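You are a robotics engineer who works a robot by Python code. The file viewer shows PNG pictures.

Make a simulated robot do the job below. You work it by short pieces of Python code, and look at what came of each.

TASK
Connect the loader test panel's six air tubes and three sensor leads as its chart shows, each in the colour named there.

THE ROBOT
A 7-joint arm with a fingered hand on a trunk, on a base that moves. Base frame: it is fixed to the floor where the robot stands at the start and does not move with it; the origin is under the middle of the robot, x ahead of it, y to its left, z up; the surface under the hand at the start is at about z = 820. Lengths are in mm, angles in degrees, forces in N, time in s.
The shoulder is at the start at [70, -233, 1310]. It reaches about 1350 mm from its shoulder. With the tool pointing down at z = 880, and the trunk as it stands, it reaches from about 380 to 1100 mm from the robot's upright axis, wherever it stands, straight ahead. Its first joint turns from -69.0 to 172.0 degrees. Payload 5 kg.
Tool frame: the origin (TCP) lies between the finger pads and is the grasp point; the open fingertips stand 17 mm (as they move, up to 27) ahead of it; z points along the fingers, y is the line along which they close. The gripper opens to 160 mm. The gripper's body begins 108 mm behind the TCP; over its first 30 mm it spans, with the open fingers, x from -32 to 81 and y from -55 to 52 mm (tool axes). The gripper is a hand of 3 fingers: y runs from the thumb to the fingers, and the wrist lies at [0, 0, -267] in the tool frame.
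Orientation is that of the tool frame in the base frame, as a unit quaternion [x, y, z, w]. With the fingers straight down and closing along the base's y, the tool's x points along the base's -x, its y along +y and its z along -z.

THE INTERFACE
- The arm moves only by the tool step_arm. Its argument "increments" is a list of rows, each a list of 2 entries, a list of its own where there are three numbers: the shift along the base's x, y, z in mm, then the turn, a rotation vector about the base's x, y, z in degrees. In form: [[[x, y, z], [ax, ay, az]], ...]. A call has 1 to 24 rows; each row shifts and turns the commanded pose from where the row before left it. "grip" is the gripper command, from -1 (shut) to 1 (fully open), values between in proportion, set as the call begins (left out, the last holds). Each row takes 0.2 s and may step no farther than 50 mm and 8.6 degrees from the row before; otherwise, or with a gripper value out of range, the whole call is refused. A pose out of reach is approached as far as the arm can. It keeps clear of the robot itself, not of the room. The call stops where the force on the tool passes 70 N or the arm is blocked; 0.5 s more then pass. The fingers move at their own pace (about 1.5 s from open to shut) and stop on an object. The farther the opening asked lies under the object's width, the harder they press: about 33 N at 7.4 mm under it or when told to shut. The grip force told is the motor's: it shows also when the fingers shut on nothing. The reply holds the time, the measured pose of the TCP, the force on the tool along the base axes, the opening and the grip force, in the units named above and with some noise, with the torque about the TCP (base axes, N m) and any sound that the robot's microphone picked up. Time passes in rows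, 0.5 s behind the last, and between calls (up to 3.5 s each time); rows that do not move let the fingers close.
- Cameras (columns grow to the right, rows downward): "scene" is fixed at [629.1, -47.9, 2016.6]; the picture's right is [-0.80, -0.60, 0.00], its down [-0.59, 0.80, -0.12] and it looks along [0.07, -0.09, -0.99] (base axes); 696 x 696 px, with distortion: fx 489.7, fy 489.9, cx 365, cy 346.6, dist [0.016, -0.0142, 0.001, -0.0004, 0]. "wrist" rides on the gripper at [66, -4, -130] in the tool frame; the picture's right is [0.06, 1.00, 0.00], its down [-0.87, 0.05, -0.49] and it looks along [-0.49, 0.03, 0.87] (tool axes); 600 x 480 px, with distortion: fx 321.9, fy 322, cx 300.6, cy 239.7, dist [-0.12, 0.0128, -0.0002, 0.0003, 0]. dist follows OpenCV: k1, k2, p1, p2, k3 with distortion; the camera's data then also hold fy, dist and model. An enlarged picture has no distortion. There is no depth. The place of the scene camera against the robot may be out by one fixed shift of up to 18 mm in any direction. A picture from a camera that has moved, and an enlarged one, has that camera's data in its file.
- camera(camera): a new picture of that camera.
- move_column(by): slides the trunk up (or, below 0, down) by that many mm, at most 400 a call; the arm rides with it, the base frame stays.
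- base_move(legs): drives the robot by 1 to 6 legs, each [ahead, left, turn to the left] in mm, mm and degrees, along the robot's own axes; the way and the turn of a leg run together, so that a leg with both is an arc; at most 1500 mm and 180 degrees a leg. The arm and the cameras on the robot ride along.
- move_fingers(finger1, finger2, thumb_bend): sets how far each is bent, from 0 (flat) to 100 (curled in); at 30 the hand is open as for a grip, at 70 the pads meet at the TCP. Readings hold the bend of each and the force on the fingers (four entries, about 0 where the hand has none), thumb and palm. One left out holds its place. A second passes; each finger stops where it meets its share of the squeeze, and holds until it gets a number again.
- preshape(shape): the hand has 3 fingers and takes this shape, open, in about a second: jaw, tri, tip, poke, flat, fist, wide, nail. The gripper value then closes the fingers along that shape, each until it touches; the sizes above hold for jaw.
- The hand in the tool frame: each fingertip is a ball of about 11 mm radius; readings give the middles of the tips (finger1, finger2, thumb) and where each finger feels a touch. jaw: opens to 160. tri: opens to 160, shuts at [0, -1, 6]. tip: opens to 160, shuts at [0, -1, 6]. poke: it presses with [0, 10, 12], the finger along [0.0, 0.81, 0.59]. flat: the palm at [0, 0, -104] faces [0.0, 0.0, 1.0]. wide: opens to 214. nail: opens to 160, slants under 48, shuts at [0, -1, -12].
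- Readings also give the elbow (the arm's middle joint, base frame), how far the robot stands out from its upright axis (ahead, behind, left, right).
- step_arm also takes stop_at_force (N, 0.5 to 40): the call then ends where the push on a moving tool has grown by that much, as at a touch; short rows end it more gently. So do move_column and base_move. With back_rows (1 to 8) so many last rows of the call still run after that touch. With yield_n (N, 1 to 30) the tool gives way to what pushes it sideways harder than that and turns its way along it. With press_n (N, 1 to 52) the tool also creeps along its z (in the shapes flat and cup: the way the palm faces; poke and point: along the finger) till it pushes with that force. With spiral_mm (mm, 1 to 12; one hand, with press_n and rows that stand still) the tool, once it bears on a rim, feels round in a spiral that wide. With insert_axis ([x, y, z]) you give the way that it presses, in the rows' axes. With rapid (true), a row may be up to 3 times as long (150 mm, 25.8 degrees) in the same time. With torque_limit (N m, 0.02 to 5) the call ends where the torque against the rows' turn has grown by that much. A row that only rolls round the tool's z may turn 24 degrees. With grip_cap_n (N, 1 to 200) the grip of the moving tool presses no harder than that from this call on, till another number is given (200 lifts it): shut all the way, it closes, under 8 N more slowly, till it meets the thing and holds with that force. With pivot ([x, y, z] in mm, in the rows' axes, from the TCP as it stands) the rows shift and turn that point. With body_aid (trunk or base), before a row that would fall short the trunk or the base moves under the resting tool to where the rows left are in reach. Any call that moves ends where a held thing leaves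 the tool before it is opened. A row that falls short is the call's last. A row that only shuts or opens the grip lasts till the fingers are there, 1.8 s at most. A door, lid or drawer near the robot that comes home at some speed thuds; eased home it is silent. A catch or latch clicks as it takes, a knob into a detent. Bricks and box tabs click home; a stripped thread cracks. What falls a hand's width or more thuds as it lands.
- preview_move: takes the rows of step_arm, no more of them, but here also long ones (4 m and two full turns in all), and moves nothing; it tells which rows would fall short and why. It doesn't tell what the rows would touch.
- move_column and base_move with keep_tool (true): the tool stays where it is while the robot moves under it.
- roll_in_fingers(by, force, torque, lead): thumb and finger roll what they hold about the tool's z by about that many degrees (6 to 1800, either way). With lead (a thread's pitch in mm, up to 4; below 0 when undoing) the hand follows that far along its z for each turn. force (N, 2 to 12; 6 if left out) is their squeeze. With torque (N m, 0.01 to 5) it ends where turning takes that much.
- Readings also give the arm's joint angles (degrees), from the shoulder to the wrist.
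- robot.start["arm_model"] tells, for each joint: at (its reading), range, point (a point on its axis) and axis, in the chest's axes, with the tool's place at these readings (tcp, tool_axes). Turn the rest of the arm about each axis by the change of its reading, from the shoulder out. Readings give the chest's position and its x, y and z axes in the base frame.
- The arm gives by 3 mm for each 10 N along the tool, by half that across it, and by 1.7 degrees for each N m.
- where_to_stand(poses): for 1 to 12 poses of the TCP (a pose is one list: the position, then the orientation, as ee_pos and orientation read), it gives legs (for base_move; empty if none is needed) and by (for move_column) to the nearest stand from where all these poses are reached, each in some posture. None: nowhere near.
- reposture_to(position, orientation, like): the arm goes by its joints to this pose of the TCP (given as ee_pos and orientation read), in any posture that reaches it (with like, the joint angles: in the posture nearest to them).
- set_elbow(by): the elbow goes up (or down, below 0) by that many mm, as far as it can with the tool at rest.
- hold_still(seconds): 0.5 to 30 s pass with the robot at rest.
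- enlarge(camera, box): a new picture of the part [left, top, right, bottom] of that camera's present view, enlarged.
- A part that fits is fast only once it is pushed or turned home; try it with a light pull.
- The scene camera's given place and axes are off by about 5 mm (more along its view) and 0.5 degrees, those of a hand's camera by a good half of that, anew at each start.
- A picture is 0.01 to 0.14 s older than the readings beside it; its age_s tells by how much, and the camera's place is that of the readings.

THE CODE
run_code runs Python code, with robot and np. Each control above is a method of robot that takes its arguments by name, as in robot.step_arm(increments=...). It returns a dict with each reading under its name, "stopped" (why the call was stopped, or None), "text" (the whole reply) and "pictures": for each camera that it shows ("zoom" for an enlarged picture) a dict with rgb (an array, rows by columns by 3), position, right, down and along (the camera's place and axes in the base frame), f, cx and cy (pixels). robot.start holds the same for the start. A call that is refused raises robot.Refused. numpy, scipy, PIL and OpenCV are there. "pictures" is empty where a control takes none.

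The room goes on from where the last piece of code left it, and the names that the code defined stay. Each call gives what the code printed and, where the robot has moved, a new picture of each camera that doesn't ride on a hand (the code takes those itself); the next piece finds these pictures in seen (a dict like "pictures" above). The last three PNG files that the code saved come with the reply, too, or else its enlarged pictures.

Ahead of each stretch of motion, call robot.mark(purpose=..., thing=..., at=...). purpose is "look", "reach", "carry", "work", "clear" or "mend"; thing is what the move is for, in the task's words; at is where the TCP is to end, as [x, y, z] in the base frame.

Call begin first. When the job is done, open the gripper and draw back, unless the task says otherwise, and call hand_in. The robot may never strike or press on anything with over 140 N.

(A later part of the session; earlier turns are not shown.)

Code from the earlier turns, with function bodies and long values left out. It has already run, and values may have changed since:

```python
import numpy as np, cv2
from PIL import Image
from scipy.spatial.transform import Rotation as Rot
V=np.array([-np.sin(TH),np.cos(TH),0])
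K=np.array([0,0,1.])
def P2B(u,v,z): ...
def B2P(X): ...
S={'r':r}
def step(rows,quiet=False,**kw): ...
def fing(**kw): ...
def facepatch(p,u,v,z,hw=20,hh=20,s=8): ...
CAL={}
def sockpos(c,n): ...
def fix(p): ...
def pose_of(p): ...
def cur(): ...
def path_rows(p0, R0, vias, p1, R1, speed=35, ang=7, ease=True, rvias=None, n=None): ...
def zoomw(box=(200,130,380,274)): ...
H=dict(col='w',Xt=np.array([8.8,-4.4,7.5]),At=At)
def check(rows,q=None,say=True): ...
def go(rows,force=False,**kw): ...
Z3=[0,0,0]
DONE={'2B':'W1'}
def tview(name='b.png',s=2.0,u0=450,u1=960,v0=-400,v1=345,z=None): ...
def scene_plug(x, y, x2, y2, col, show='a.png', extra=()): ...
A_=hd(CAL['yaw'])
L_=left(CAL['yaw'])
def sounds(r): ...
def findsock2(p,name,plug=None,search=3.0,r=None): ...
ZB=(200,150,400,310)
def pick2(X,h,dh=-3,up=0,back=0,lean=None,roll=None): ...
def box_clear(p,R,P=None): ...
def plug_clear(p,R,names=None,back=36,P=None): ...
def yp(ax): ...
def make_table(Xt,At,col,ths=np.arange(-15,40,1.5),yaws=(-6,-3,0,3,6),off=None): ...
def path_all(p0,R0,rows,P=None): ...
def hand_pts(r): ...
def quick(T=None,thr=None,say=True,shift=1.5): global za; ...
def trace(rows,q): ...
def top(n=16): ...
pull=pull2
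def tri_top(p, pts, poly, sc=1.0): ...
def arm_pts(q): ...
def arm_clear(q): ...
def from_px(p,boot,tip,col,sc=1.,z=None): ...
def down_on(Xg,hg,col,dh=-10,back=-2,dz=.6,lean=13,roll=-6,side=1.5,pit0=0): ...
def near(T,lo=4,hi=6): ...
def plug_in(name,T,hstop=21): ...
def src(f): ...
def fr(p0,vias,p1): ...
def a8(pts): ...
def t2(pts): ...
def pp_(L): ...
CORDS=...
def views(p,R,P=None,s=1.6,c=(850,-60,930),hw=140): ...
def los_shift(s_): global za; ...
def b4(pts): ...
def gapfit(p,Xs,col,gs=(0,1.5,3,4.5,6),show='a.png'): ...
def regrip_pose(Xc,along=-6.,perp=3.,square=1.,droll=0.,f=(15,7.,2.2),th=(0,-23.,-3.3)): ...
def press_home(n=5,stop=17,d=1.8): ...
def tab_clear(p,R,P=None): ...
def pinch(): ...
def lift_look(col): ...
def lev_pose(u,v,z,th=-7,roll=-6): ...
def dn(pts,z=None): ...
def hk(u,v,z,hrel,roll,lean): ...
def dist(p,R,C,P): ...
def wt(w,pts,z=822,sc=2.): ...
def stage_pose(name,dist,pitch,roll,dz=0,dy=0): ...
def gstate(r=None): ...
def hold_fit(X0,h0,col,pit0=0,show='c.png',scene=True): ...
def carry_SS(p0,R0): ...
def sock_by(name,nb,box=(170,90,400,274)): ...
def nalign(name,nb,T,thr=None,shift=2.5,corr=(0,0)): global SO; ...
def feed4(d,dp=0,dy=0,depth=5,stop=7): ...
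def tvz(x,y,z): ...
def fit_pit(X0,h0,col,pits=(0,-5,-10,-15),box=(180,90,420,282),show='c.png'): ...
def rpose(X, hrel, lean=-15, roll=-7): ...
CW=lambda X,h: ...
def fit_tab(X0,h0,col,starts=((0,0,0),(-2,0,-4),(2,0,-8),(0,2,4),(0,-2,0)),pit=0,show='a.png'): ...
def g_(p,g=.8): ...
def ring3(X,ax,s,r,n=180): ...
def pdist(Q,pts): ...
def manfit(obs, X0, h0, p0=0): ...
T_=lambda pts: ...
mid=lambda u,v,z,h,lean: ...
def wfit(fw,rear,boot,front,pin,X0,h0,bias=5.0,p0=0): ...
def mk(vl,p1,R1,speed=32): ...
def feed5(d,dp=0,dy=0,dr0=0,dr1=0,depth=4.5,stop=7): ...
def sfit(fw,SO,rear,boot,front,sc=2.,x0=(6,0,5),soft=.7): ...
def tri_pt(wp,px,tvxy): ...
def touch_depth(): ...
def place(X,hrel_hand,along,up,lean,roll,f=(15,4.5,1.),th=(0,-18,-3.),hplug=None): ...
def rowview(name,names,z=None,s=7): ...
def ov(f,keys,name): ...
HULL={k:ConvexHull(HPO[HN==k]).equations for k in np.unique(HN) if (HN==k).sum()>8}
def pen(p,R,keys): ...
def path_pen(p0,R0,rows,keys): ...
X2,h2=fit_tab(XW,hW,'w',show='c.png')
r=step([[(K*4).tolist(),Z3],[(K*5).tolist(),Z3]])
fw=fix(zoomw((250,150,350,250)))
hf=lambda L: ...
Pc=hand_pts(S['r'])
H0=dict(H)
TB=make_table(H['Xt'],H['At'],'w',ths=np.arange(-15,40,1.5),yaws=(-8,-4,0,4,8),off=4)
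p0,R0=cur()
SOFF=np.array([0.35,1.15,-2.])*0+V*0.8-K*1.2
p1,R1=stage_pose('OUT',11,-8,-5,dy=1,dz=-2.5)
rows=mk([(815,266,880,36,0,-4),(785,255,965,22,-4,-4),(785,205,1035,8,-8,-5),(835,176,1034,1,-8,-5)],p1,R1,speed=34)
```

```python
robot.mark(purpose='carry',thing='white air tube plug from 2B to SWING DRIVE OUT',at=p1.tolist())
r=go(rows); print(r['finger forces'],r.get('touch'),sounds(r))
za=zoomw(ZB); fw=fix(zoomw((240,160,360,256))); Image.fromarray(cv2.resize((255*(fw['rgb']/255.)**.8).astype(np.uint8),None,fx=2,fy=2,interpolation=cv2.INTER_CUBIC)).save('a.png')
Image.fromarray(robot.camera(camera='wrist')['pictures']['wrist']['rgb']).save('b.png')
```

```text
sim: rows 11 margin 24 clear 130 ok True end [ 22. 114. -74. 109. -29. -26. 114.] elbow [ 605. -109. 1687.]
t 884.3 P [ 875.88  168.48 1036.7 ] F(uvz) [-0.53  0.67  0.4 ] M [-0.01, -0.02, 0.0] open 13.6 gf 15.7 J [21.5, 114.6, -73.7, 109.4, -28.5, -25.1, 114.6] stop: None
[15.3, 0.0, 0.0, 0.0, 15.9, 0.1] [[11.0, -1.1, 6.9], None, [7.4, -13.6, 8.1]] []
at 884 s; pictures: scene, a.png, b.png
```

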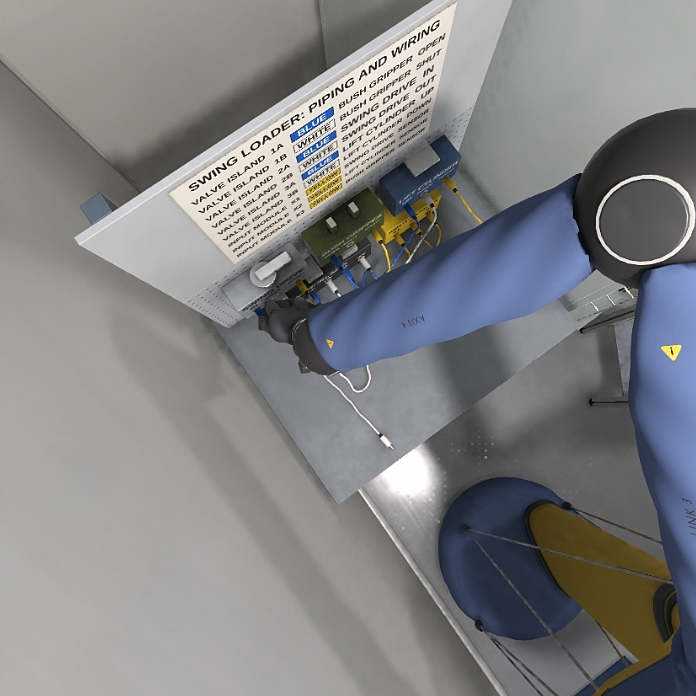

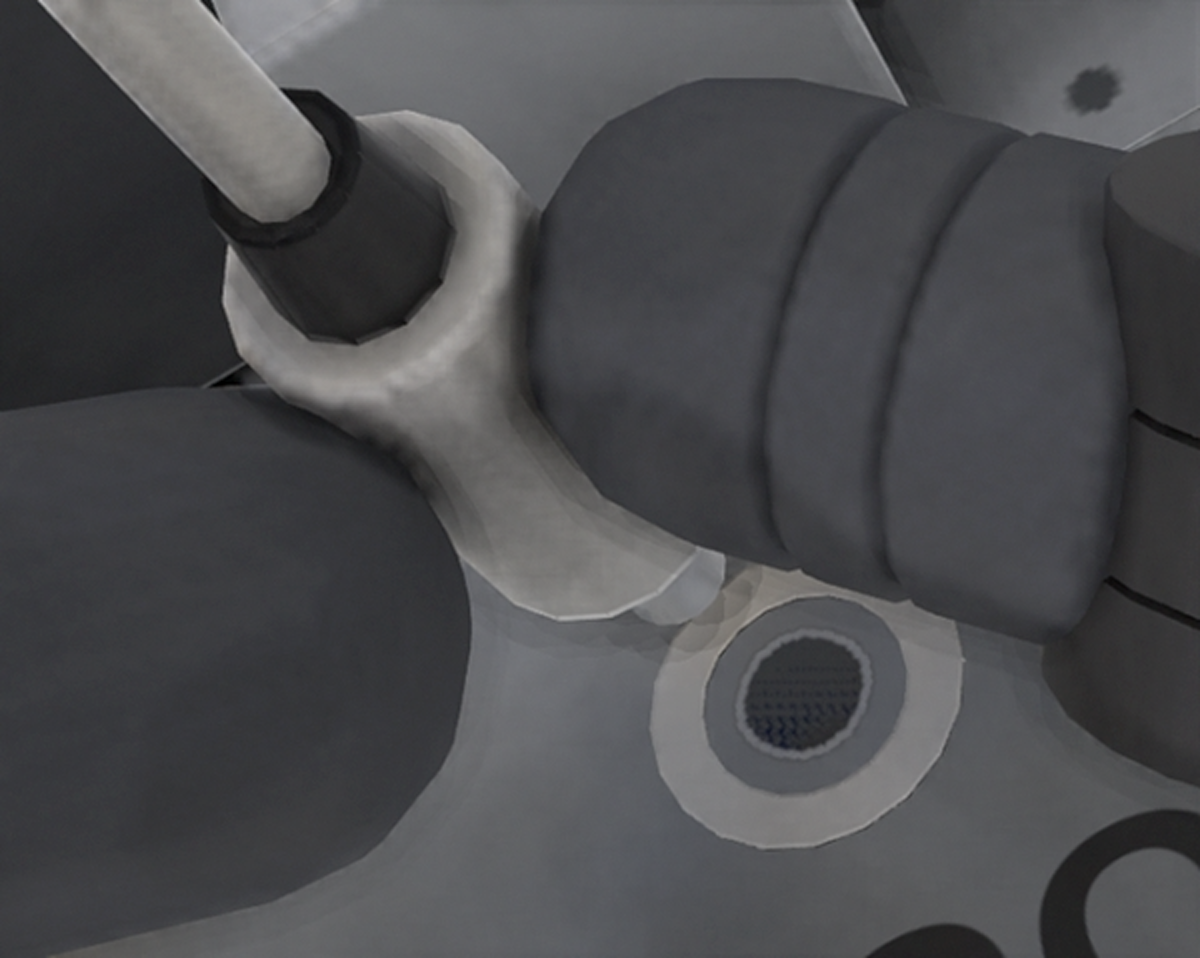

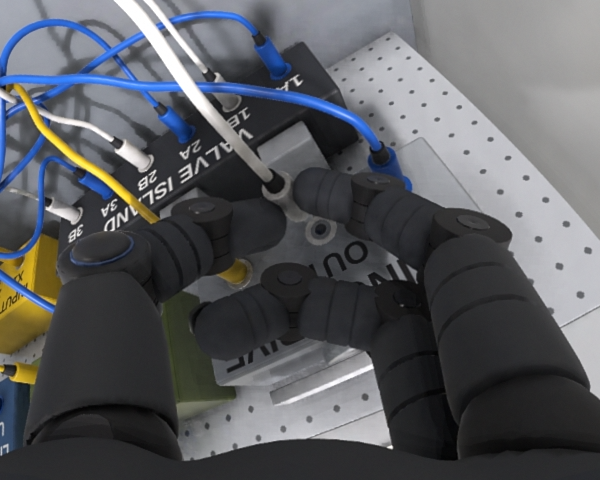

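```python
t,R=cur(); X0=t+R.apply(H0['Xt'])
obs=(hf([(222,295),(238,352),(360,116),(408,110),(458,125)]),hf((282,168)),hf([(520,605),(565,620),(615,614),(665,587),(696,550)]),hf([(645,620),(672,625),(705,608),(724,575)]))
X,h_,p_=wfit(fw,*obs,X0,-16.5,bias=0,p0=-6)
D=np.linalg.norm(X-fw['position']); print('dist',D, 'H0',H0['Xt'])
X,h_,p_=wfit(fw,*obs,X0,-16.5,bias=1.8,p0=-6); ax=H['ax']
SO,sc,im=findsock2(za,'OUT',(X,ax,'w'),3.75); Image.fromarray(im).save('b.png')
d=SO-(X+ax*26); print('SO',B2P(SO),B2P(sockpos(CAL,'OUT')),sc,'d',np.round([d@A_,d@L_,d[2]],1),yp(ax))
print(B2P(fw['position'])-B2P(SO))
```

```text
plug [ 874.5  168.2 1021.9] heading rel 0.4 pitch -5.6 rms 0.07
[ 6.8  -6.16 11.55] [-0.67  0.41  0.62]
  N 15.3 15.9 tips [14.8  5.4  0.1] [  0.  -18.7  -4. ] dist 28.6 touch [11.0, -1.1, 6.9] [7.4, -13.6, 8.1] apart 13.1 | ahead 9.0 off 10.1
dist 153.99101788785265 H0 [ 7.56 -6.19  9.52]
plug [ 874.5  168.2 1021.9] heading rel 0.4 pitch -5.6 rms 0.07
[ 7.48 -6.15  9.89] [-0.67  0.41  0.62]
  N 15.3 15.9 tips [14.8  5.4  0.1] [  0.  -18.7  -4. ] dist 28.6 touch [11.0, -1.1, 6.9] [7.4, -13.6, 8.1] apart 13.1 | ahead 7.5 off 9.2
SO [ 910.21  170.9  1023.85] [ 910.21  170.59 1023.82] 0.8702477062374219 d [11.3  2.2  3.4] [ 0.1  -5.62]
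[-154.22   21.73   93.36]
at 884 s; pictures: b.png
```

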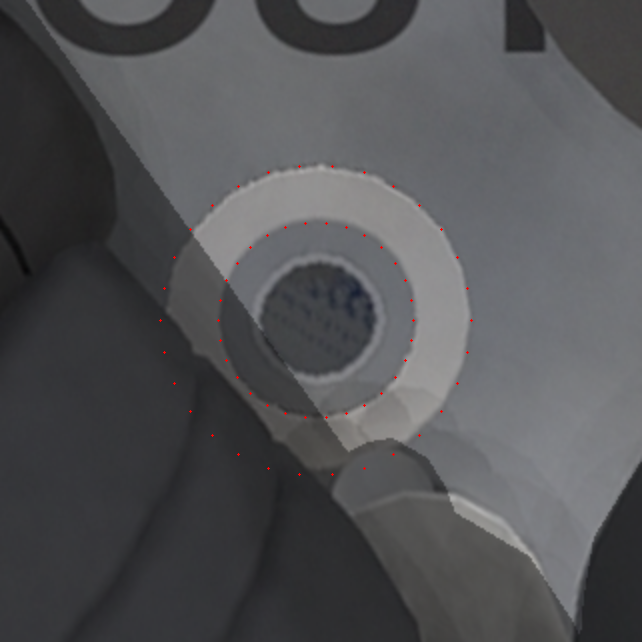

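```python
X,h_,p_=wfit(fw,*obs,X0,-16.5,bias=1.0,p0=-6); ax=H['ax']
SO=SO-V*0.15+K*0.1
d=SO-(X+ax*26); print(np.round([d@A_,d@L_,d[2]],1))
t0,R0=pose_of(za); tip=X+ax*26
for dp,dr in ((5,0),(5,-2),(4,-2)):
    Rr=Rot.from_rotvec(np.radians(-L_*dp+A_*dr)); pn=SO+A_*12+Rr.apply(t0-tip); print(dp,dr,box_clear(pn,Rr*R0,Pc),plug_clear(pn,Rr*R0,P=Pc))
robot.mark(purpose='work',thing='white air tube plug into SWING DRIVE OUT',at=(t0+d+A_*12).tolist())
dep,F,r=feed5(d,dp=4.5,dy=0,dr0=-1,dr1=0,depth=6,stop=6)
print(r['finger forces'],r.get('touch'))
za=zoomw(ZB); fw=fix(zoomw((240,160,360,256))); Image.fromarray(cv2.resize((255*(fw['rgb']/255.)**.7).astype(np.uint8),None,fx=2,fy=2,interpolation=cv2.INTER_CUBIC)).save('a.png')
im=facepatch(fw,*B2P(SO),hw=14,hh=14,s=20); Image.fromarray((255*(im/255.)**.6).astype(np.uint8)).save('c.png')
```

```text
plug [ 874.5  168.2 1021.9] heading rel 0.4 pitch -5.6 rms 0.07
[ 7.18 -6.15 10.63] [-0.67  0.41  0.62]
  N 15.3 15.9 tips [14.8  5.4  0.1] [  0.  -18.7  -4. ] dist 28.6 touch [11.0, -1.1, 6.9] [7.4, -13.6, 8.1] apart 13.1 | ahead 8.1 off 9.6
[10.7  2.2  4. ]
5 0 (8.1, 'f1d') {'SS': (9.8, 'thd'), 'IN': (11.1, 'f1d')}
5 -2 (8.0, 'f1d') {'SS': (11.6, 'thd'), 'IN': (9.7, 'f1d')}
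4 -2 (7.5, 'f1d') {'SS': (12.3, 'thd'), 'IN': (10.2, 'f1d')}
t 886.4 P [ 887.67  172.3  1040.8 ] F(uvz) [-0.64 -0.31 -0.4 ] M [0.0, -0.03, -0.02] open 13.3 gf 16.5 J [21.0, 113.6, -73.3, 109.5, -28.5, -30.9, 114.3] stop: stopped in row 7: the force on the tool changed by as much as was asked; the commanded pose now lies on the row's line, as far along as the tool got
   fed [12.7  3.8  4. ] pin depth by hand 2.1 F 0.6 []
[16.1, 0.0, 0.0, 0.1, 17.2, 0.1] [[11.0, -1.1, 6.1], None, [7.4, -14.4, 7.5]]
at 886 s; pictures: scene, a.png, c.png
```

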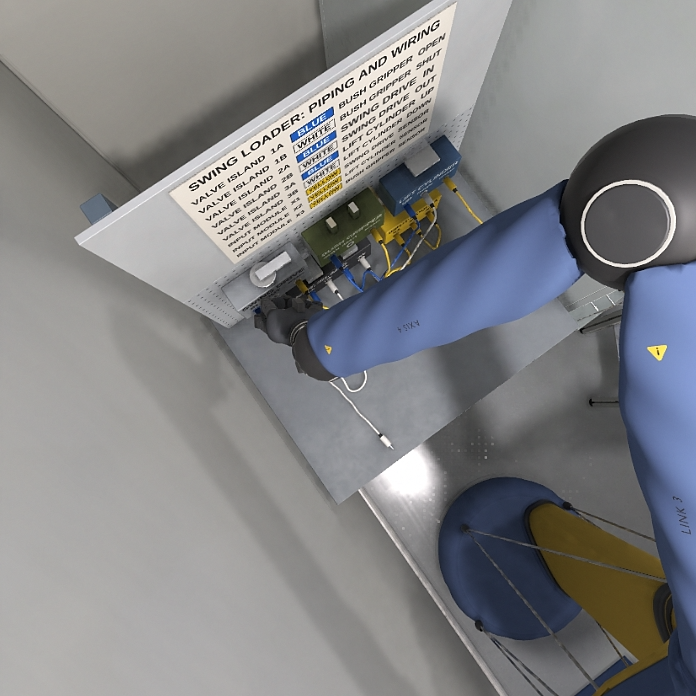

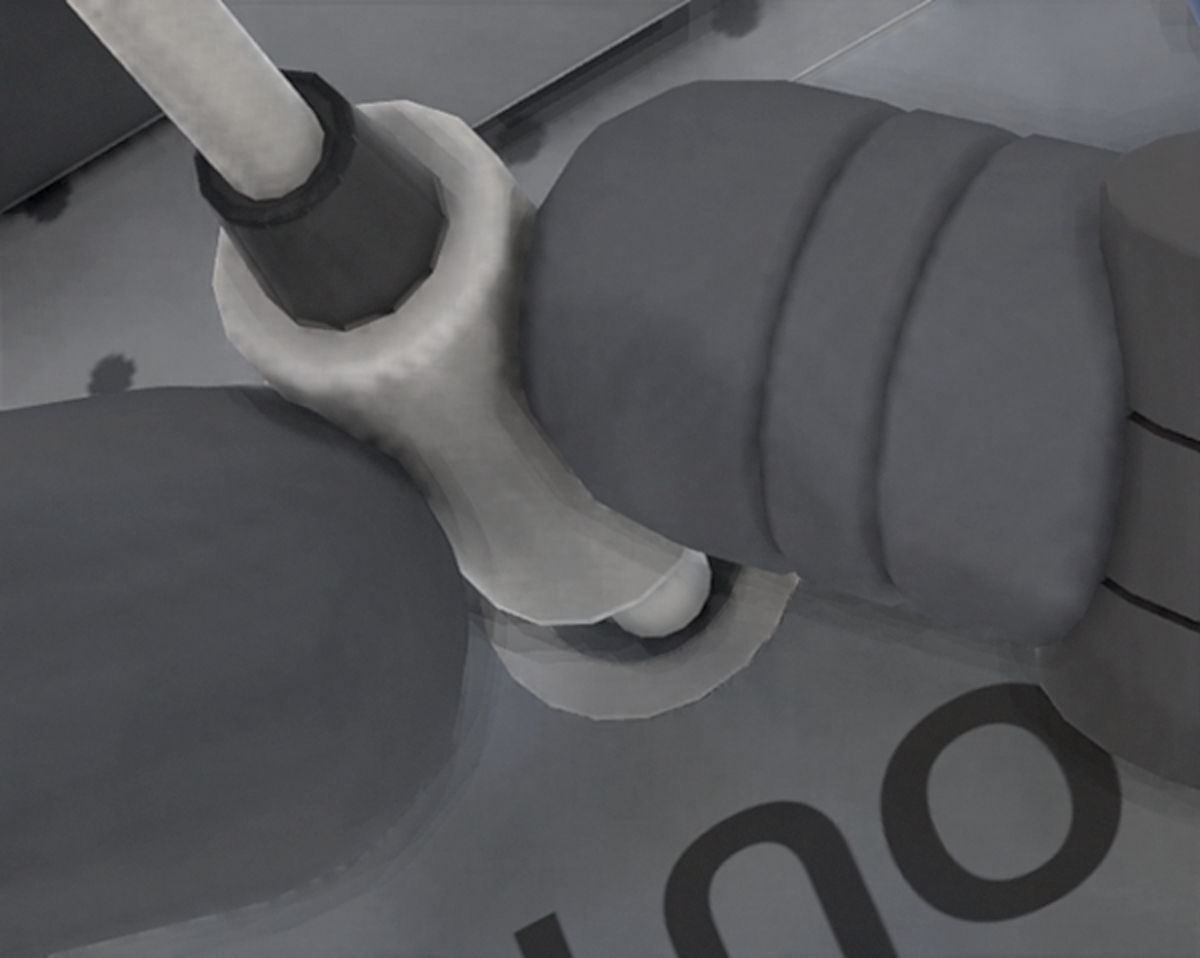

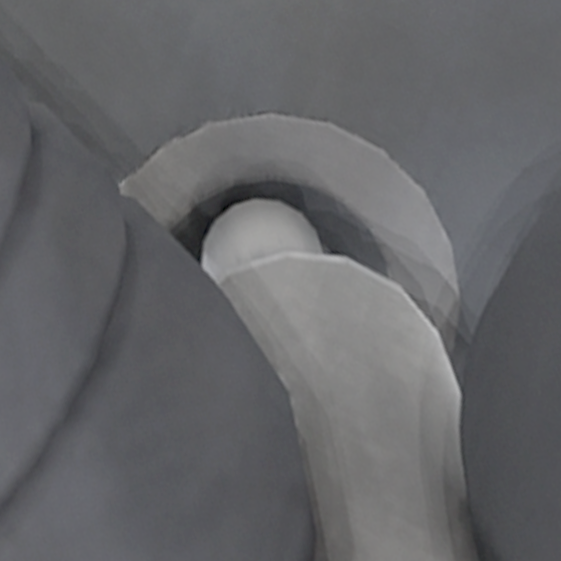

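```python
t0,R0=cur()
r=step([[(-A_*1.0-K*1.3).tolist(),Z3],[(-K*1.3-L_*0.3).tolist(),Z3]]+[[(A_*1.6).tolist(),Z3]]*6,stop_at_force=7)
t,R=cur(); print('moved',B2P(t-t0).round(1),r['finger forces'],r.get('touch'),sounds(r))
za=zoomw(ZB); fw=fix(zoomw((240,160,360,256))); Image.fromarray(cv2.resize((255*(fw['rgb']/255.)**.7).astype(np.uint8),None,fx=2,fy=2,interpolation=cv2.INTER_CUBIC)).save('a.png')
im=facepatch(fw,*B2P(SO),hw=14,hh=14,s=20); Image.fromarray((255*(im/255.)**.6).astype(np.uint8)).save('c.png')
```

```text
t 888.4 P [ 894.49  171.31 1036.2 ] F(uvz) [-5.32  1.26 -0.2 ] M [0.04, 0.06, 0.0] open 13.3 gf 18.3 J [21.0, 113.2, -73.5, 108.3, -27.9, -30.1, 113.6] stop: None
moved [ 7.4 -1.2 -3.5] [17.9, 0.0, 0.0, 0.0, 17.7, 0.0] [[10.7, -1.4, 6.9], None, [7.3, -13.1, 7.8]] []
at 888 s; pictures: scene, a.png, c.png
```

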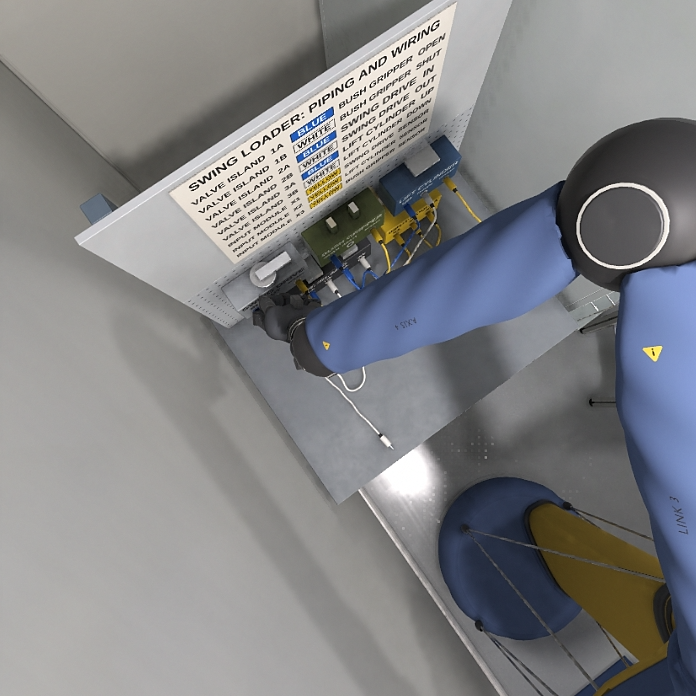

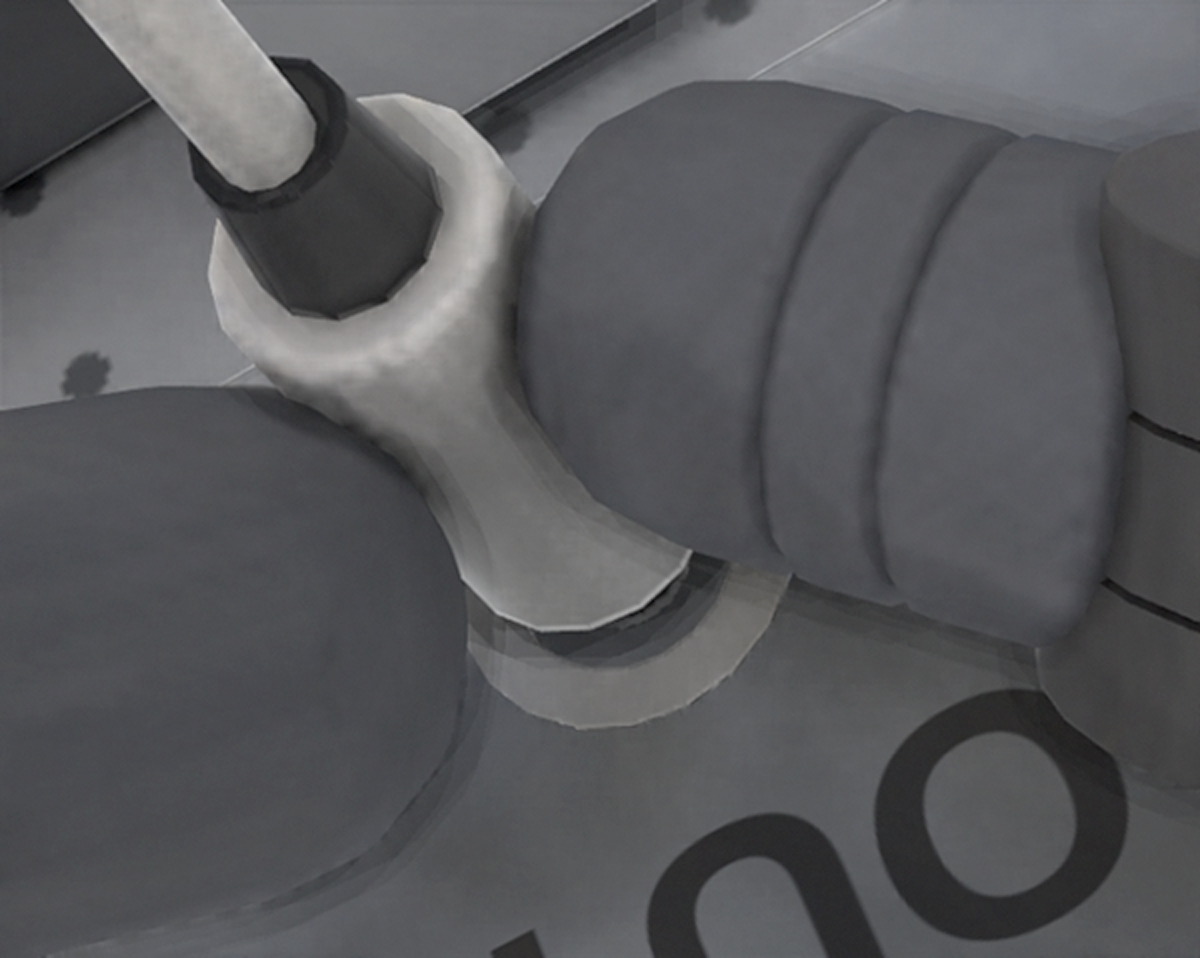

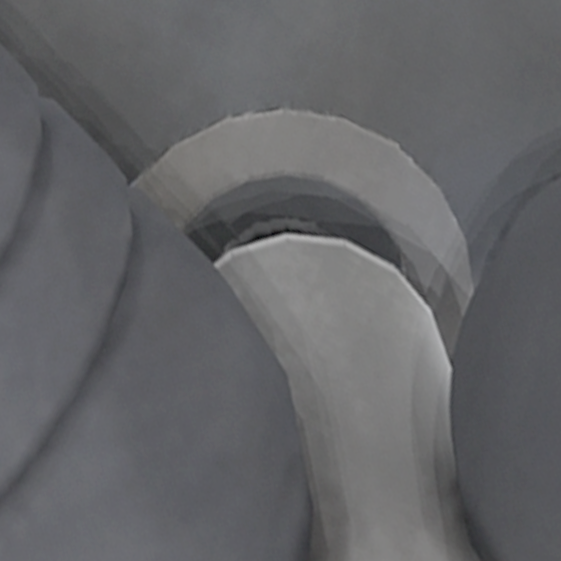

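```python
SO2=SO-K*1.0+V*0.2
s,Xs,axs=sfit(fw,SO2,[(208,270),(222,328),(360,98),(403,94),(455,110)],(268,135),[(495,613),(540,631),(595,628),(645,607),(690,555)],x0=(5,0,3),soft=.4)
t,R=cur(); print(box_clear(t+A_*5,R,Pc),plug_clear(t+A_*5,R,P=Pc))
```

```text
gap,yaw,pitch,offs [ 5.4 -1.5  0.9 -0.3 -0.3] rms 0.12
  balls F,T [[-4.2, 13.2, 7.4], [-5.7, -15.3, 8.9]]
(5.5, 'f1d') {'SS': (7.8, 'thd'), 'IN': (7.6, 'f1d')}
at 888 s; pictures: none, as the robot has not moved
```

```python
t0,R0=cur()
robot.mark(purpose='work',thing='press white air tube plug home in SWING DRIVE OUT',at=(t0+A_*6).tolist())
r=step([[(A_*1.8+K*0.15).tolist(),Z3]]*6,stop_at_force=13)
t,R=cur(); print('moved',B2P(t-t0).round(1),r['finger forces'],r.get('touch'),sounds(r))
za=zoomw(ZB); fw=fix(zoomw((240,160,360,256))); Image.fromarray(cv2.resize((255*(fw['rgb']/255.)**.7).astype(np.uint8),None,fx=2,fy=2,interpolation=cv2.INTER_CUBIC)).save('a.png')
```

```text
t 890.1 P [ 903.02  172.84 1036.5 ] F(uvz) [-9.78  1.42 -1.5 ] M [0.05, 0.1, 0.04] open 12.7 gf 19.3 J [21.0, 113.0, -73.4, 107.2, -27.8, -29.0, 113.0] stop: None
moved [7.1 1.1 0. ] [19.4, 0.0, 0.0, 0.0, 19.5, 0.0] [[10.2, -2.0, 6.3], None, [6.8, -14.5, 7.4]] ['heard: snap']
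at 890 s; pictures: scene, a.png
```

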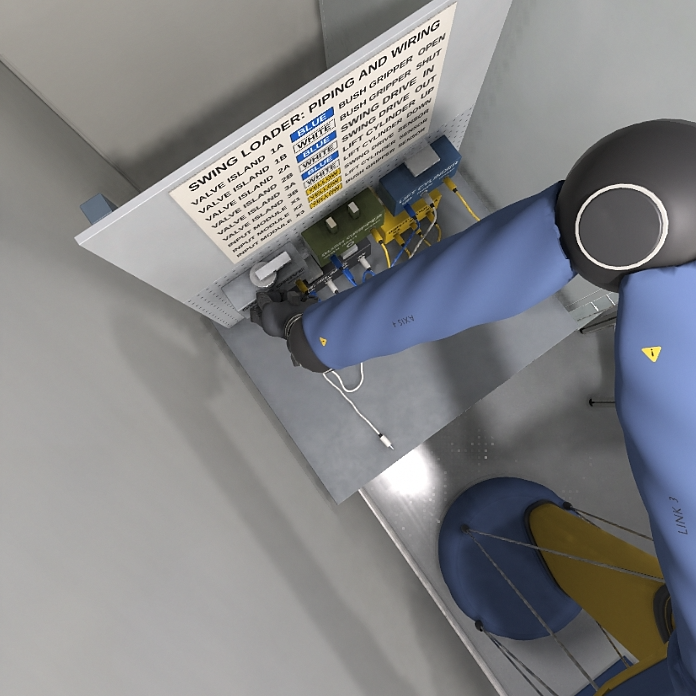

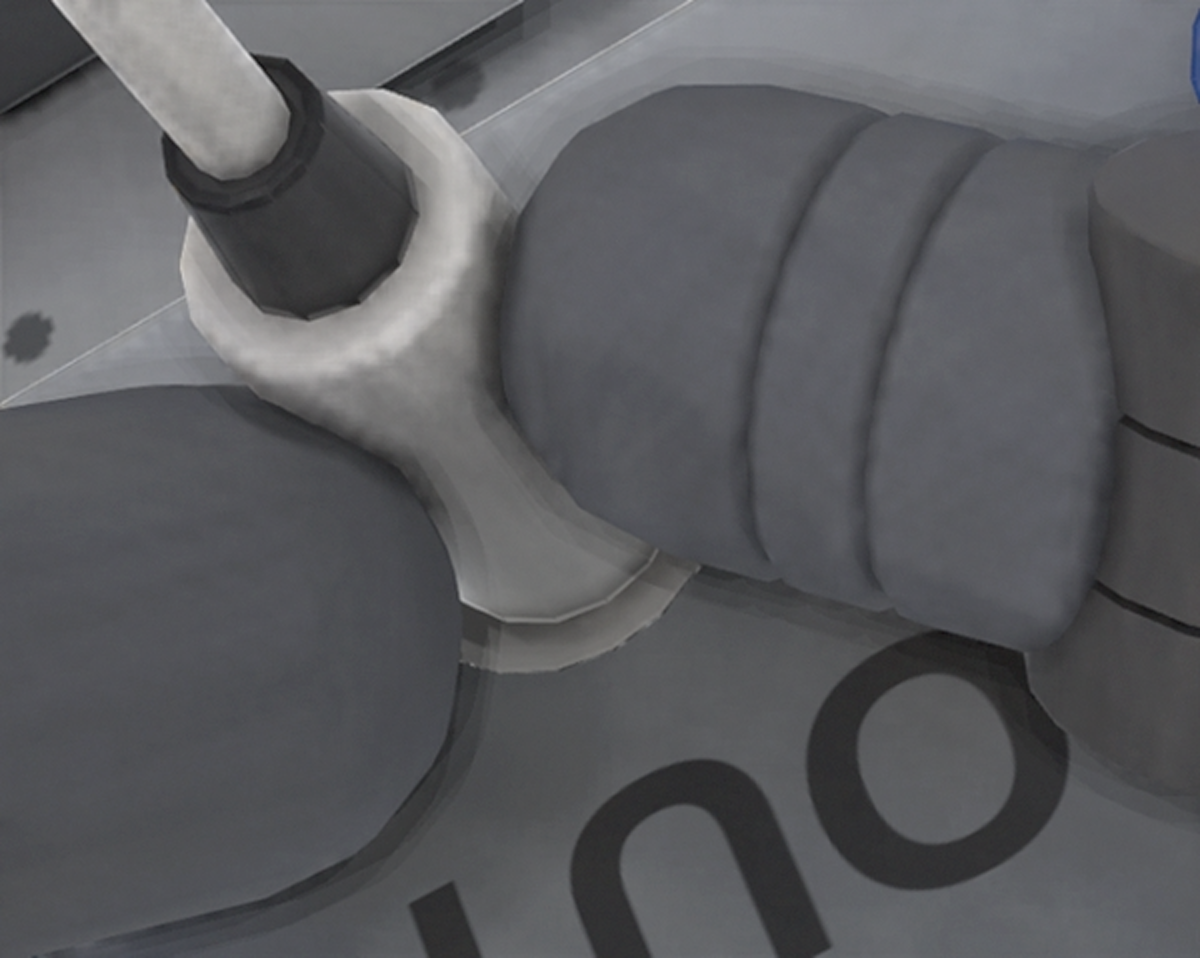

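```python
robot.mark(purpose='work',thing='light pull on the white air tube in SWING DRIVE OUT',at=(cur()[0]-A_*3).tolist())
F=pull('OUT',6)
r=S['r']; t,R=cur(); print(r['text'])
for y in (12,19.6):
    Pq=hand_pts({'fingertips':[[15,y,5],0,[0,-27,-2]]}); print(y,plug_clear(t,R,P=Pq),box_clear(t,R,Pq),plug_clear(t+K*18-A_*8,R,P=Pq))
o=tview('b.png')
```

```text
pull 8.2 mm -> 5.5 N [] ff [17.8, 0.0, 0.1, 0.0, 17.3, 0.0] None
clock: 891.4
ee_pos: [911.6, -107.2, 1036.6]
orientation: [0.396, 0.859, 0.07, 0.317]
contact_force: [6.0, -0.8, -1.4]
mean force: [5.76, -0.12, -0.94]
moment: [0.0, -0.07, 0.06]
opening: 12.8
grip_force: 17.6
shape: fingers
bend: [73.0, 100.0, 62.0]
finger forces: [17.8, 0.0, 0.1, 0.0, 17.3, 0.0]
fingertips: [[15.0, 5.2, 0.2], [-15.1, -24.7, -53.9], [0.0, -18.7, -4.0]]
touch: [[10.8, -1.1, 7.2], -, [6.5, -13.4, 6.6]]
joint angles: [21.0, 113.1, -73.5, 107.9, -27.7, -30.2, 113.3]
elbow: [547.3, -272.7, 1678.9]
joints allow a turn about the tool's z of: [60.0, -320.0]
trunk travel left (down, up): [-893.0, 47.0]
robot x, y, heading: [-137.2, 61.4, 63.1]
stands out: [388.0, 280.0, 280.0, 1026.0]
chest position: [-128.2, 59.7, 1502.4]
chest axes: [[0.4545, 0.8907, -0.0013], [-0.8907, 0.4545, 0.0076], [0.0074, -0.0023, 1.0]]
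stops so far: 1
12 {'SS': (2.2, 'thd'), 'IN': (7.3, 'f1d')} (0.0, 'f1d') {'SS': (19.5, 'thd'), 'IN': (18.7, 'f1tip')}
19.6 {'SS': (2.2, 'thd'), 'IN': (3.2, 'f1tip')} (0.0, 'f1tip') {'SS': (19.5, 'thd'), 'IN': (14.7, 'f1tip')}
at 891 s; pictures: scene, c.png, b.png
```

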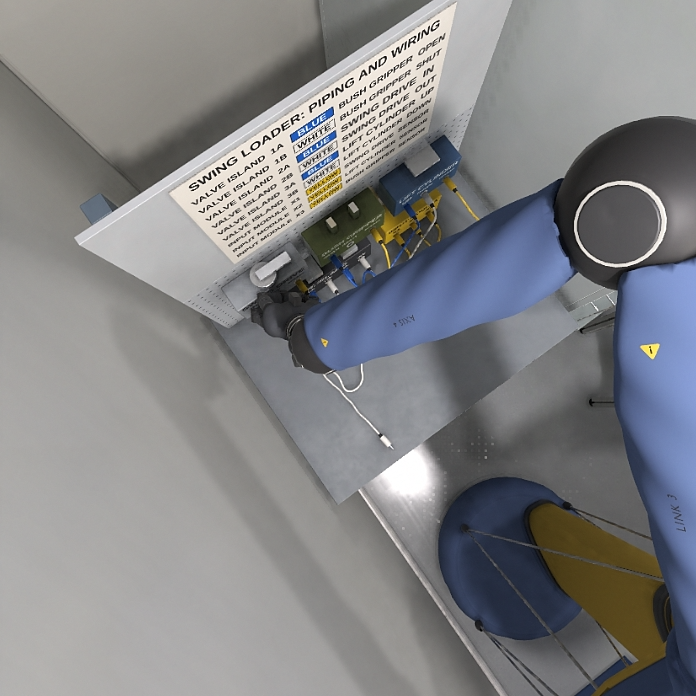

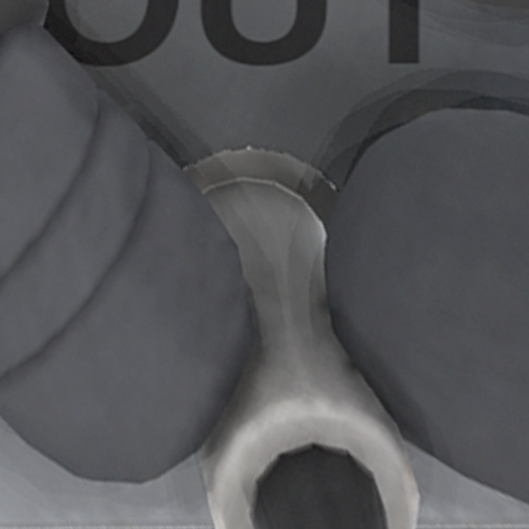

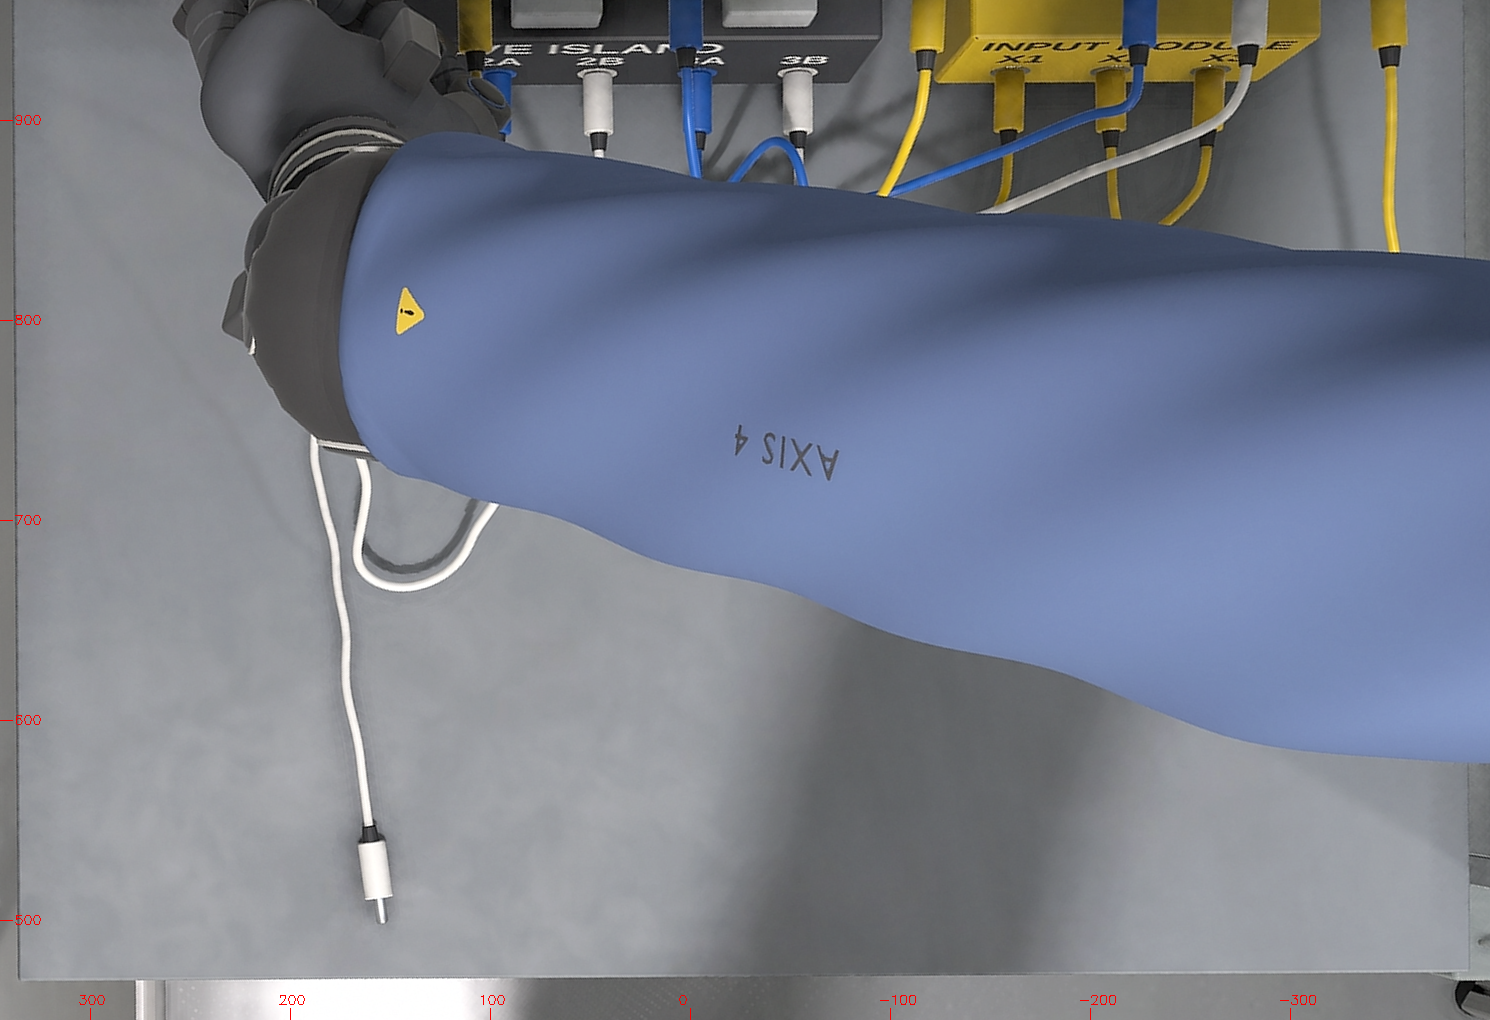

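```python
DONE['OUT']='W1'
XW,hW=scene_plug(369,826,381,923,'w',show='c.png')
CORDS['W1']=dn([(860,171,1024),(830,171,1015),(800,170,985),(760,168,930),(720,166,880)]+[tuple(tvz(*q)) for q in [(358,550,848),(400,588,838),(450,565,838),(495,505,848)]]+[(750,65,875),(790,49,900)])
p0,R0=cur(); ph,Rh=pick2(XW,hW,-12,26,0,7,-5); pg,Rg=pick2(XW,hW,-12,.5,0,7,-5)
print(B2P(ph),pen(ph,Rh,['W1','IN','W2']),pen(pg,Rg,['W1','IN','W2']),list(HULL))
vs=[(p0+K*18-A_*9,R0),mid(820,160,1070,15,0),mid(700,140,1075,75,0),mid(590,140,1020,135,3),mid(535,155,930,166,6)]
f=fr(p0,[v[0] for v in vs],ph)
rows=path_rows(p0,R0,[v[0] for v in vs],ph,Rh,speed=42,ang=8.4,rvias=[(a,v[1]) for a,v in zip(f,vs)])
path_pen(p0,R0,rows,['W1','IN','SS']); ok,q=check(rows); trace(rows,None)
```

```text
plug [524.8  157.64 826.63] heading rel 188.0
[525.89 162.98 863.83] {} {'W2': (13, 'thtip', [548.0, 161.0, 824.0])} [np.str_('cam'), np.str_('f1d'), np.str_('f1m'), np.str_('f1mid'), np.str_('f1p'), np.str_('f1tip'), np.str_('f2d'), np.str_('f2m'), np.str_('f2mid'), np.str_('f2p'), np.str_('f2tip'), np.str_('lug'), np.str_('palm'), np.str_('thd'), np.str_('thm'), np.str_('thmid'), np.str_('thp'), np.str_('thtip')]
0 [ 897.  173. 1046.] wall 130 {}
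0 [ 892.  172. 1056.] wall 130 {}
1 [ 882.  170. 1062.] wall 135 {}
1 [ 873.  168. 1067.] wall 140 {}
2 [ 861.  165. 1072.] wall 147 {}
2 [ 850.  162. 1076.] wall 153 {}
3 [ 838.  159. 1078.] wall 160 {}
3 [ 826.  156. 1081.] wall 167 {}
4 [ 817.  154. 1082.] wall 172 {}
4 [ 809.  152. 1082.] wall 178 {}
5 [ 801.  151. 1083.] wall 182 {}
5 [ 793.  149. 1083.] wall 185 {}
6 [ 785.  148. 1084.] wall 188 {}
6 [ 777.  147. 1084.] wall 190 {}
7 [ 768.  146. 1085.] wall 193 {}
7 [ 760.  145. 1085.] wall 196 {}
8 [ 752.  144. 1085.] wall 198 {}
8 [ 744.  143. 1086.] wall 201 {}
9 [ 736.  142. 1086.] wall 202 {}
9 [ 728.  141. 1086.] wall 204 {}
10 [ 720.  140. 1086.] wall 206 {}
10 [ 712.  140. 1086.] wall 207 {}
11 [ 704.  139. 1086.] wall 209 {}
11 [ 696.  139. 1086.] wall 210 {}
12 [ 688.  138. 1084.] wall 212 {}
12 [ 680.  138. 1082.] wall 214 {}
13 [ 671.  138. 1079.] wall 215 {}
13 [ 663.  138. 1076.] wall 216 {}
14 [ 655.  138. 1072.] wall 214 {}
14 [ 647.  139. 1068.] wall 213 {}
15 [ 639.  139. 1064.] wall 211 {}
15 [ 631.  140. 1059.] wall 210 {}
16 [ 623.  140. 1054.] wall 206 {}
16 [ 616.  141. 1049.] wall 202 {}
17 [ 609.  142. 1044.] wall 198 {}
17 [ 602.  143. 1039.] wall 194 {}
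18 [ 595.  144. 1032.] wall 187 {}
18 [ 589.  145. 1026.] wall 180 {}
19 [ 579.  147. 1016.] wall 172 {}
19 [ 570.  150. 1005.] wall 164 {}
20 [562. 152. 993.] wall 156 {}
20 [553. 155. 981.] wall 148 {}
21 [547. 157. 968.] wall 141 {}
21 [541. 159. 954.] wall 135 {}
22 [537. 160. 938.] wall 130 {}
22 [532. 161. 921.] wall 124 {}
23 [529. 162. 901.] wall 118 {}
23 [527. 163. 880.] wall 112 {}
24 [526. 163. 872.] wall 111 {}
24 [526. 163. 864.] wall 109 {}
sim: rows 25 margin 10 clear 99 ok True end [-56. 110. -21.  98. -16.  46. -59.] elbow [ 649.  122. 1571.]
     [ 21. 115. -73. 110. -28. -30. 113.] 32 151 [ 602. -109. 1696.]
     [ 22. 124. -87. 117.   2. -19.  84.] 23 177 [ 560. -143. 1761.]
     [ 22. 126. -95. 117.  17.  -3.  59.] 21 167 [ 548. -153. 1775.]
     [ 20. 126. -98. 115.  23.  14.  39.] 21 177 [ 549. -143. 1779.]
     [ 15. 124. -95. 112.  25.  30.  22.] 23 187 [ 562. -115. 1776.]
     [  6. 121. -88. 109.  21.  41.   2.] 26 175 [ 586.  -66. 1758.]
     [ -8. 119. -74. 108.  12.  47. -20.] 28 158 [ 608.    1. 1733.]
     [-30. 114. -49. 105.  -4.  48. -44.] 33 150 [ 634.   76. 1665.]
     [-56. 110. -21.  98. -16.  46. -59.] 10 99 [ 649.  122. 1571.]
     [-56. 110. -21.  98. -16.  46. -59.] 10 99 [ 649.  122. 1571.]
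at 891 s; pictures: c.png
```

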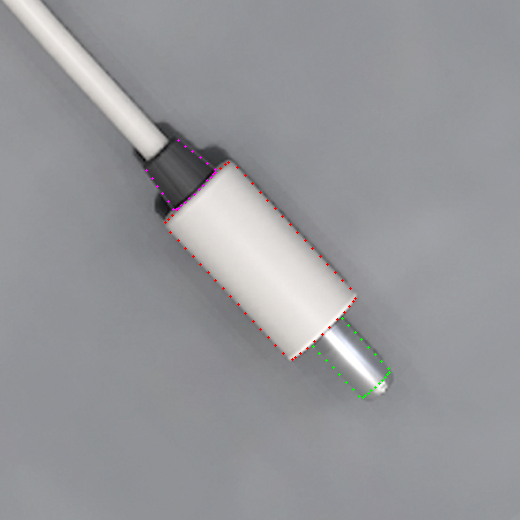

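```python
H.update(Xt=H0['Xt'],At=H0['At'],col='w')
ps,Rs=cur()
for dh in (-12,-15):
    p0,R0=ps,Rs
    ph,Rh=pick2(XW,hW,dh,26,0,7,-5); pg,Rg=pick2(XW,hW,dh,.5,0,7,-5)
    vs=[(p0+K*18-A_*9,R0),mid(810,160,1065,15,0),mid(690,130,1050,75,0),mid(585,135,990,135,3),mid(535,155,915,166,6)]
    f=fr(p0,[v[0] for v in vs],ph)
    rows=path_rows(p0,R0,[v[0] for v in vs],ph,Rh,speed=42,ang=8.5,rvias=[(a,v[1]) for a,v in zip(f,vs)])
    ok,q=check(rows); ok,q=check([[(pg-ph).tolist(),Z3]],q)
    p0,R0=pg,Rg
    p1,R1=stage_pose('SHUT',11,-7,-5,dy=1,dz=-1.5)
    rows2=mk([(528,155,880,180,0,-5),(560,120,960,145,0,-5),(630,60,1030,90,0,-5),(720,5,1055,35,-4,-5),(800,-18,1045,5,-7,-5),(845,-20,1030,1,-7,-5)],p1,R1,speed=36)
    ok,q2=check(rows2,q); trace(rows2,q)
print(robot.preview_move(increments=rows[:24])['text'][:600])
```

```text
sim: rows 24 margin 13 clear 94 ok True end [-53. 106. -20.  98. -25.  45. -63.] elbow [ 654.   89. 1561.]
sim: rows 1 margin 5 clear 93 ok True end [-61. 105. -12.  96. -25.  45. -64.] elbow [ 656.   90. 1536.]
sim: rows 26 margin 12 clear 101 ok True end [ 11. 122. -94. 111.   4. -22. 108.] elbow [ 578.  -92. 1760.]
     [-48. 104. -23.  98. -25.  44. -61.] 18 109 [ 656.   66. 1557.]
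     [-18. 110. -62. 106.   2.  44. -36.] 37 155 [ 639.   19. 1649.]
     [ -4. 114. -85. 109.  24.  40. -13.] 33 170 [ 620.  -29. 1694.]
     [   5.  117. -102.  113.   39.   30.    6.] 30 209 [ 602.  -72. 1721.]
     [  12.  120. -112.  117.   47.   17.   21.] 27 163 [ 583. -107. 1741.]
     [  15.  123. -116.  121.   46.    2.   37.] 23 153 [ 565. -126. 1764.]
     [  15.  126. -113.  125.   39.  -14.   57.] 19 177 [ 552. -129. 1785.]
     [  12.  126. -102.  123.   21.  -25.   87.] 21 211 [ 553. -109. 1794.]
     [ 11. 123. -94. 113.   4. -24. 108.] 24 161 [ 575.  -93. 1765.]
     [ 11. 122. -94. 111.   4. -22. 108.] 25 148 [ 578.  -92. 1760.]
sim: rows 24 margin 17 clear 106 ok True end [-49. 105. -22.  98. -24.  45. -61.] elbow [ 655.   74. 1560.]
sim: rows 1 margin 8 clear 104 ok True end [-58. 103. -14.  96. -26.  44. -62.] elbow [ 658.   70. 1533.]
sim: rows 26 margin 15 clear 110 ok True end [ 11. 122. -93. 111.   4. -22. 108.] elbow [ 578.  -91. 1760.]
     [-46. 104. -25.  98. -24.  44. -60.] 20 117 [ 656.   57. 1556.]
     [-18. 110. -62. 106.   2.  44. -36.] 37 155 [ 639.   21. 1649.]
     [ -4. 114. -85. 109.  24.  40. -13.] 33 170 [ 621.  -28. 1694.]
     [   5.  117. -102.  113.   39.   30.    6.] 30 209 [ 602.  -71. 1721.]
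     [  12.  120. -112.  117.   47.   17.   22.] 27 163 [ 584. -105. 1741.]
     [  15.  123. -116.  121.   47.    2.   37.] 23 153 [ 566. -124. 1764.]
     [  15.  126. -112.  125.   39.  -14.   57.] 19 177 [ 553. -127. 1785.]
     [  12.  126. -102.  123.   21.  -25.   87.] 21 213 [ 553. -107. 1794.]
     [ 11. 123. -94. 113.   4. -24. 108.] 24 161 [ 575.  -91. 1765.]
     [ 11. 122. -93. 111.   4. -22. 108.] 25 148 [ 578.  -91. 1760.]
every row is in reach
fingertips at the last pose, as now bent (base frame): [[551.0, -17.0, 859.0], [588.0, 21.0, 901.0], [559.0, 10.0, 860.0]]
at 891 s; pictures: scene
```

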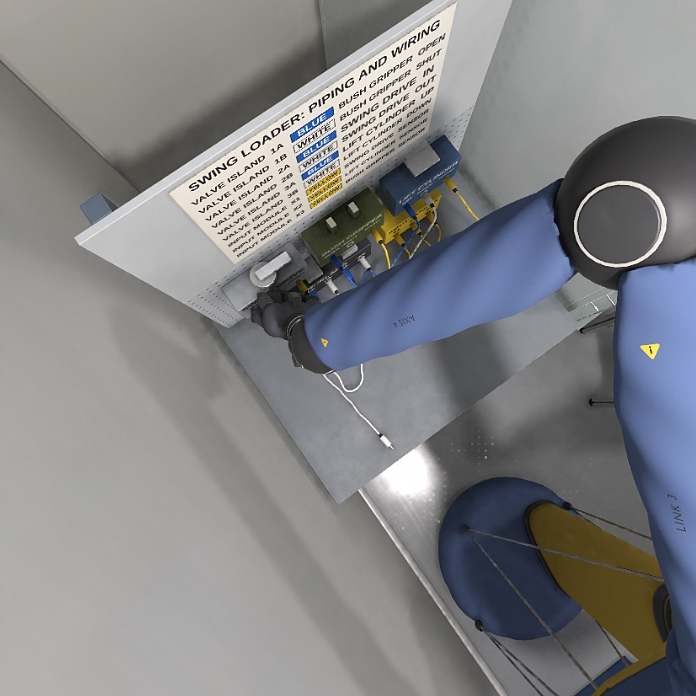

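```python
ph,Rh=pick2(XW,hW,-14,26,0,7,-5)
robot.mark(purpose='clear',thing='white air tube at SWING DRIVE OUT',at=P2B(830,162,1070).tolist())
fing(finger1=70,thumb_bend=59)
p0,R0=cur()
vs=[(p0+K*18-A_*9,R0),mid(810,160,1065,15,0),mid(690,130,1050,75,0),mid(585,135,990,135,3),mid(535,155,915,166,6)]
f=fr(p0,[v[0] for v in vs],ph)
rows=path_rows(p0,R0,[v[0] for v in vs],ph,Rh,speed=42,ang=8.5,rvias=[(a,v[1]) for a,v in zip(f,vs)])
path_pen(p0,R0,rows[:14],['W1','IN','SS']) if False else None
print([ (i,o) for i,o in enumerate([pen(p0+np.sum([x[0] for x in rows[:k+1]],0),functools.reduce(lambda R,x:Rot.from_rotvec(np.radians(x[1]))*R,rows[:k+1],R0),['W1','IN','SS']) for k in range(len(rows))]) if o]) if 'functools' in globals() else None
robot.mark(purpose='reach',thing='free plug of the white air tube from 1B',at=pick2(XW,hW,-14,.5,0,7,-5)[0].tolist())
r=go(rows); print(sounds(r),B2P(r['elbow']))
t,R=cur(); print('err',B2P(t-ph).round(1),np.degrees((R*Rh.inv()).magnitude()))
fing(finger1=65,thumb_bend=62)
XW,hW=fit_tab(XW,hW,'w',show='c.png')
Image.fromarray(robot.camera(camera='wrist')['pictures']['wrist']['rgb']).save('a.png')
```

```text
t 892.6 bend [70.0, 100.0, 60.0] tips [[14.9, 11.2, 5.6], [-15.1, -24.7, -53.9], [0.5, -25.3, -1.8]] ff [0.0, 0.0, 0.0, 0.0, 0.0, 0.0] gf 0.1 F(uvz) [-0.39 -0.44 -0.1 ] stop None
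sim: rows 24 margin 15 clear 100 ok True end [-51. 106. -21.  98. -24.  45. -61.] elbow [ 656.   80. 1561.]
t 897.9 P [526.48 161.91 868.2 ] F(uvz) [0.07 0.13 0.5 ] M [0.01, 0.0, 0.0] open 23.9 gf 0.0 J [-25.8, 95.8, -32.0, 96.5, -45.5, 40.8, -72.0] stop: None
[] [ 651.11    4.08 1522.4 ]
err [ 0.9 -0.3  4.1] 0.3495623363689709
t 898.7 bend [65.0, 100.0, 63.0] tips [[14.8, 20.9, 5.5], [-15.1, -24.7, -53.9], [0.0, -19.0, -1.7]] ff [0.0, 0.0, 0.1, 0.0, 0.1, 0.0] gf 0.1 F(uvz) [ 0.19 -0.26  0.4 ] stop None
plug [525.5 156.6 826.6] heading 188.2 cost -0.43 balls F,T (along,left,up) [[1.2, 20.1, 37.6], [-10.8, -21.2, 33.9]]
at 899 s; pictures: scene, c.png, a.png
```

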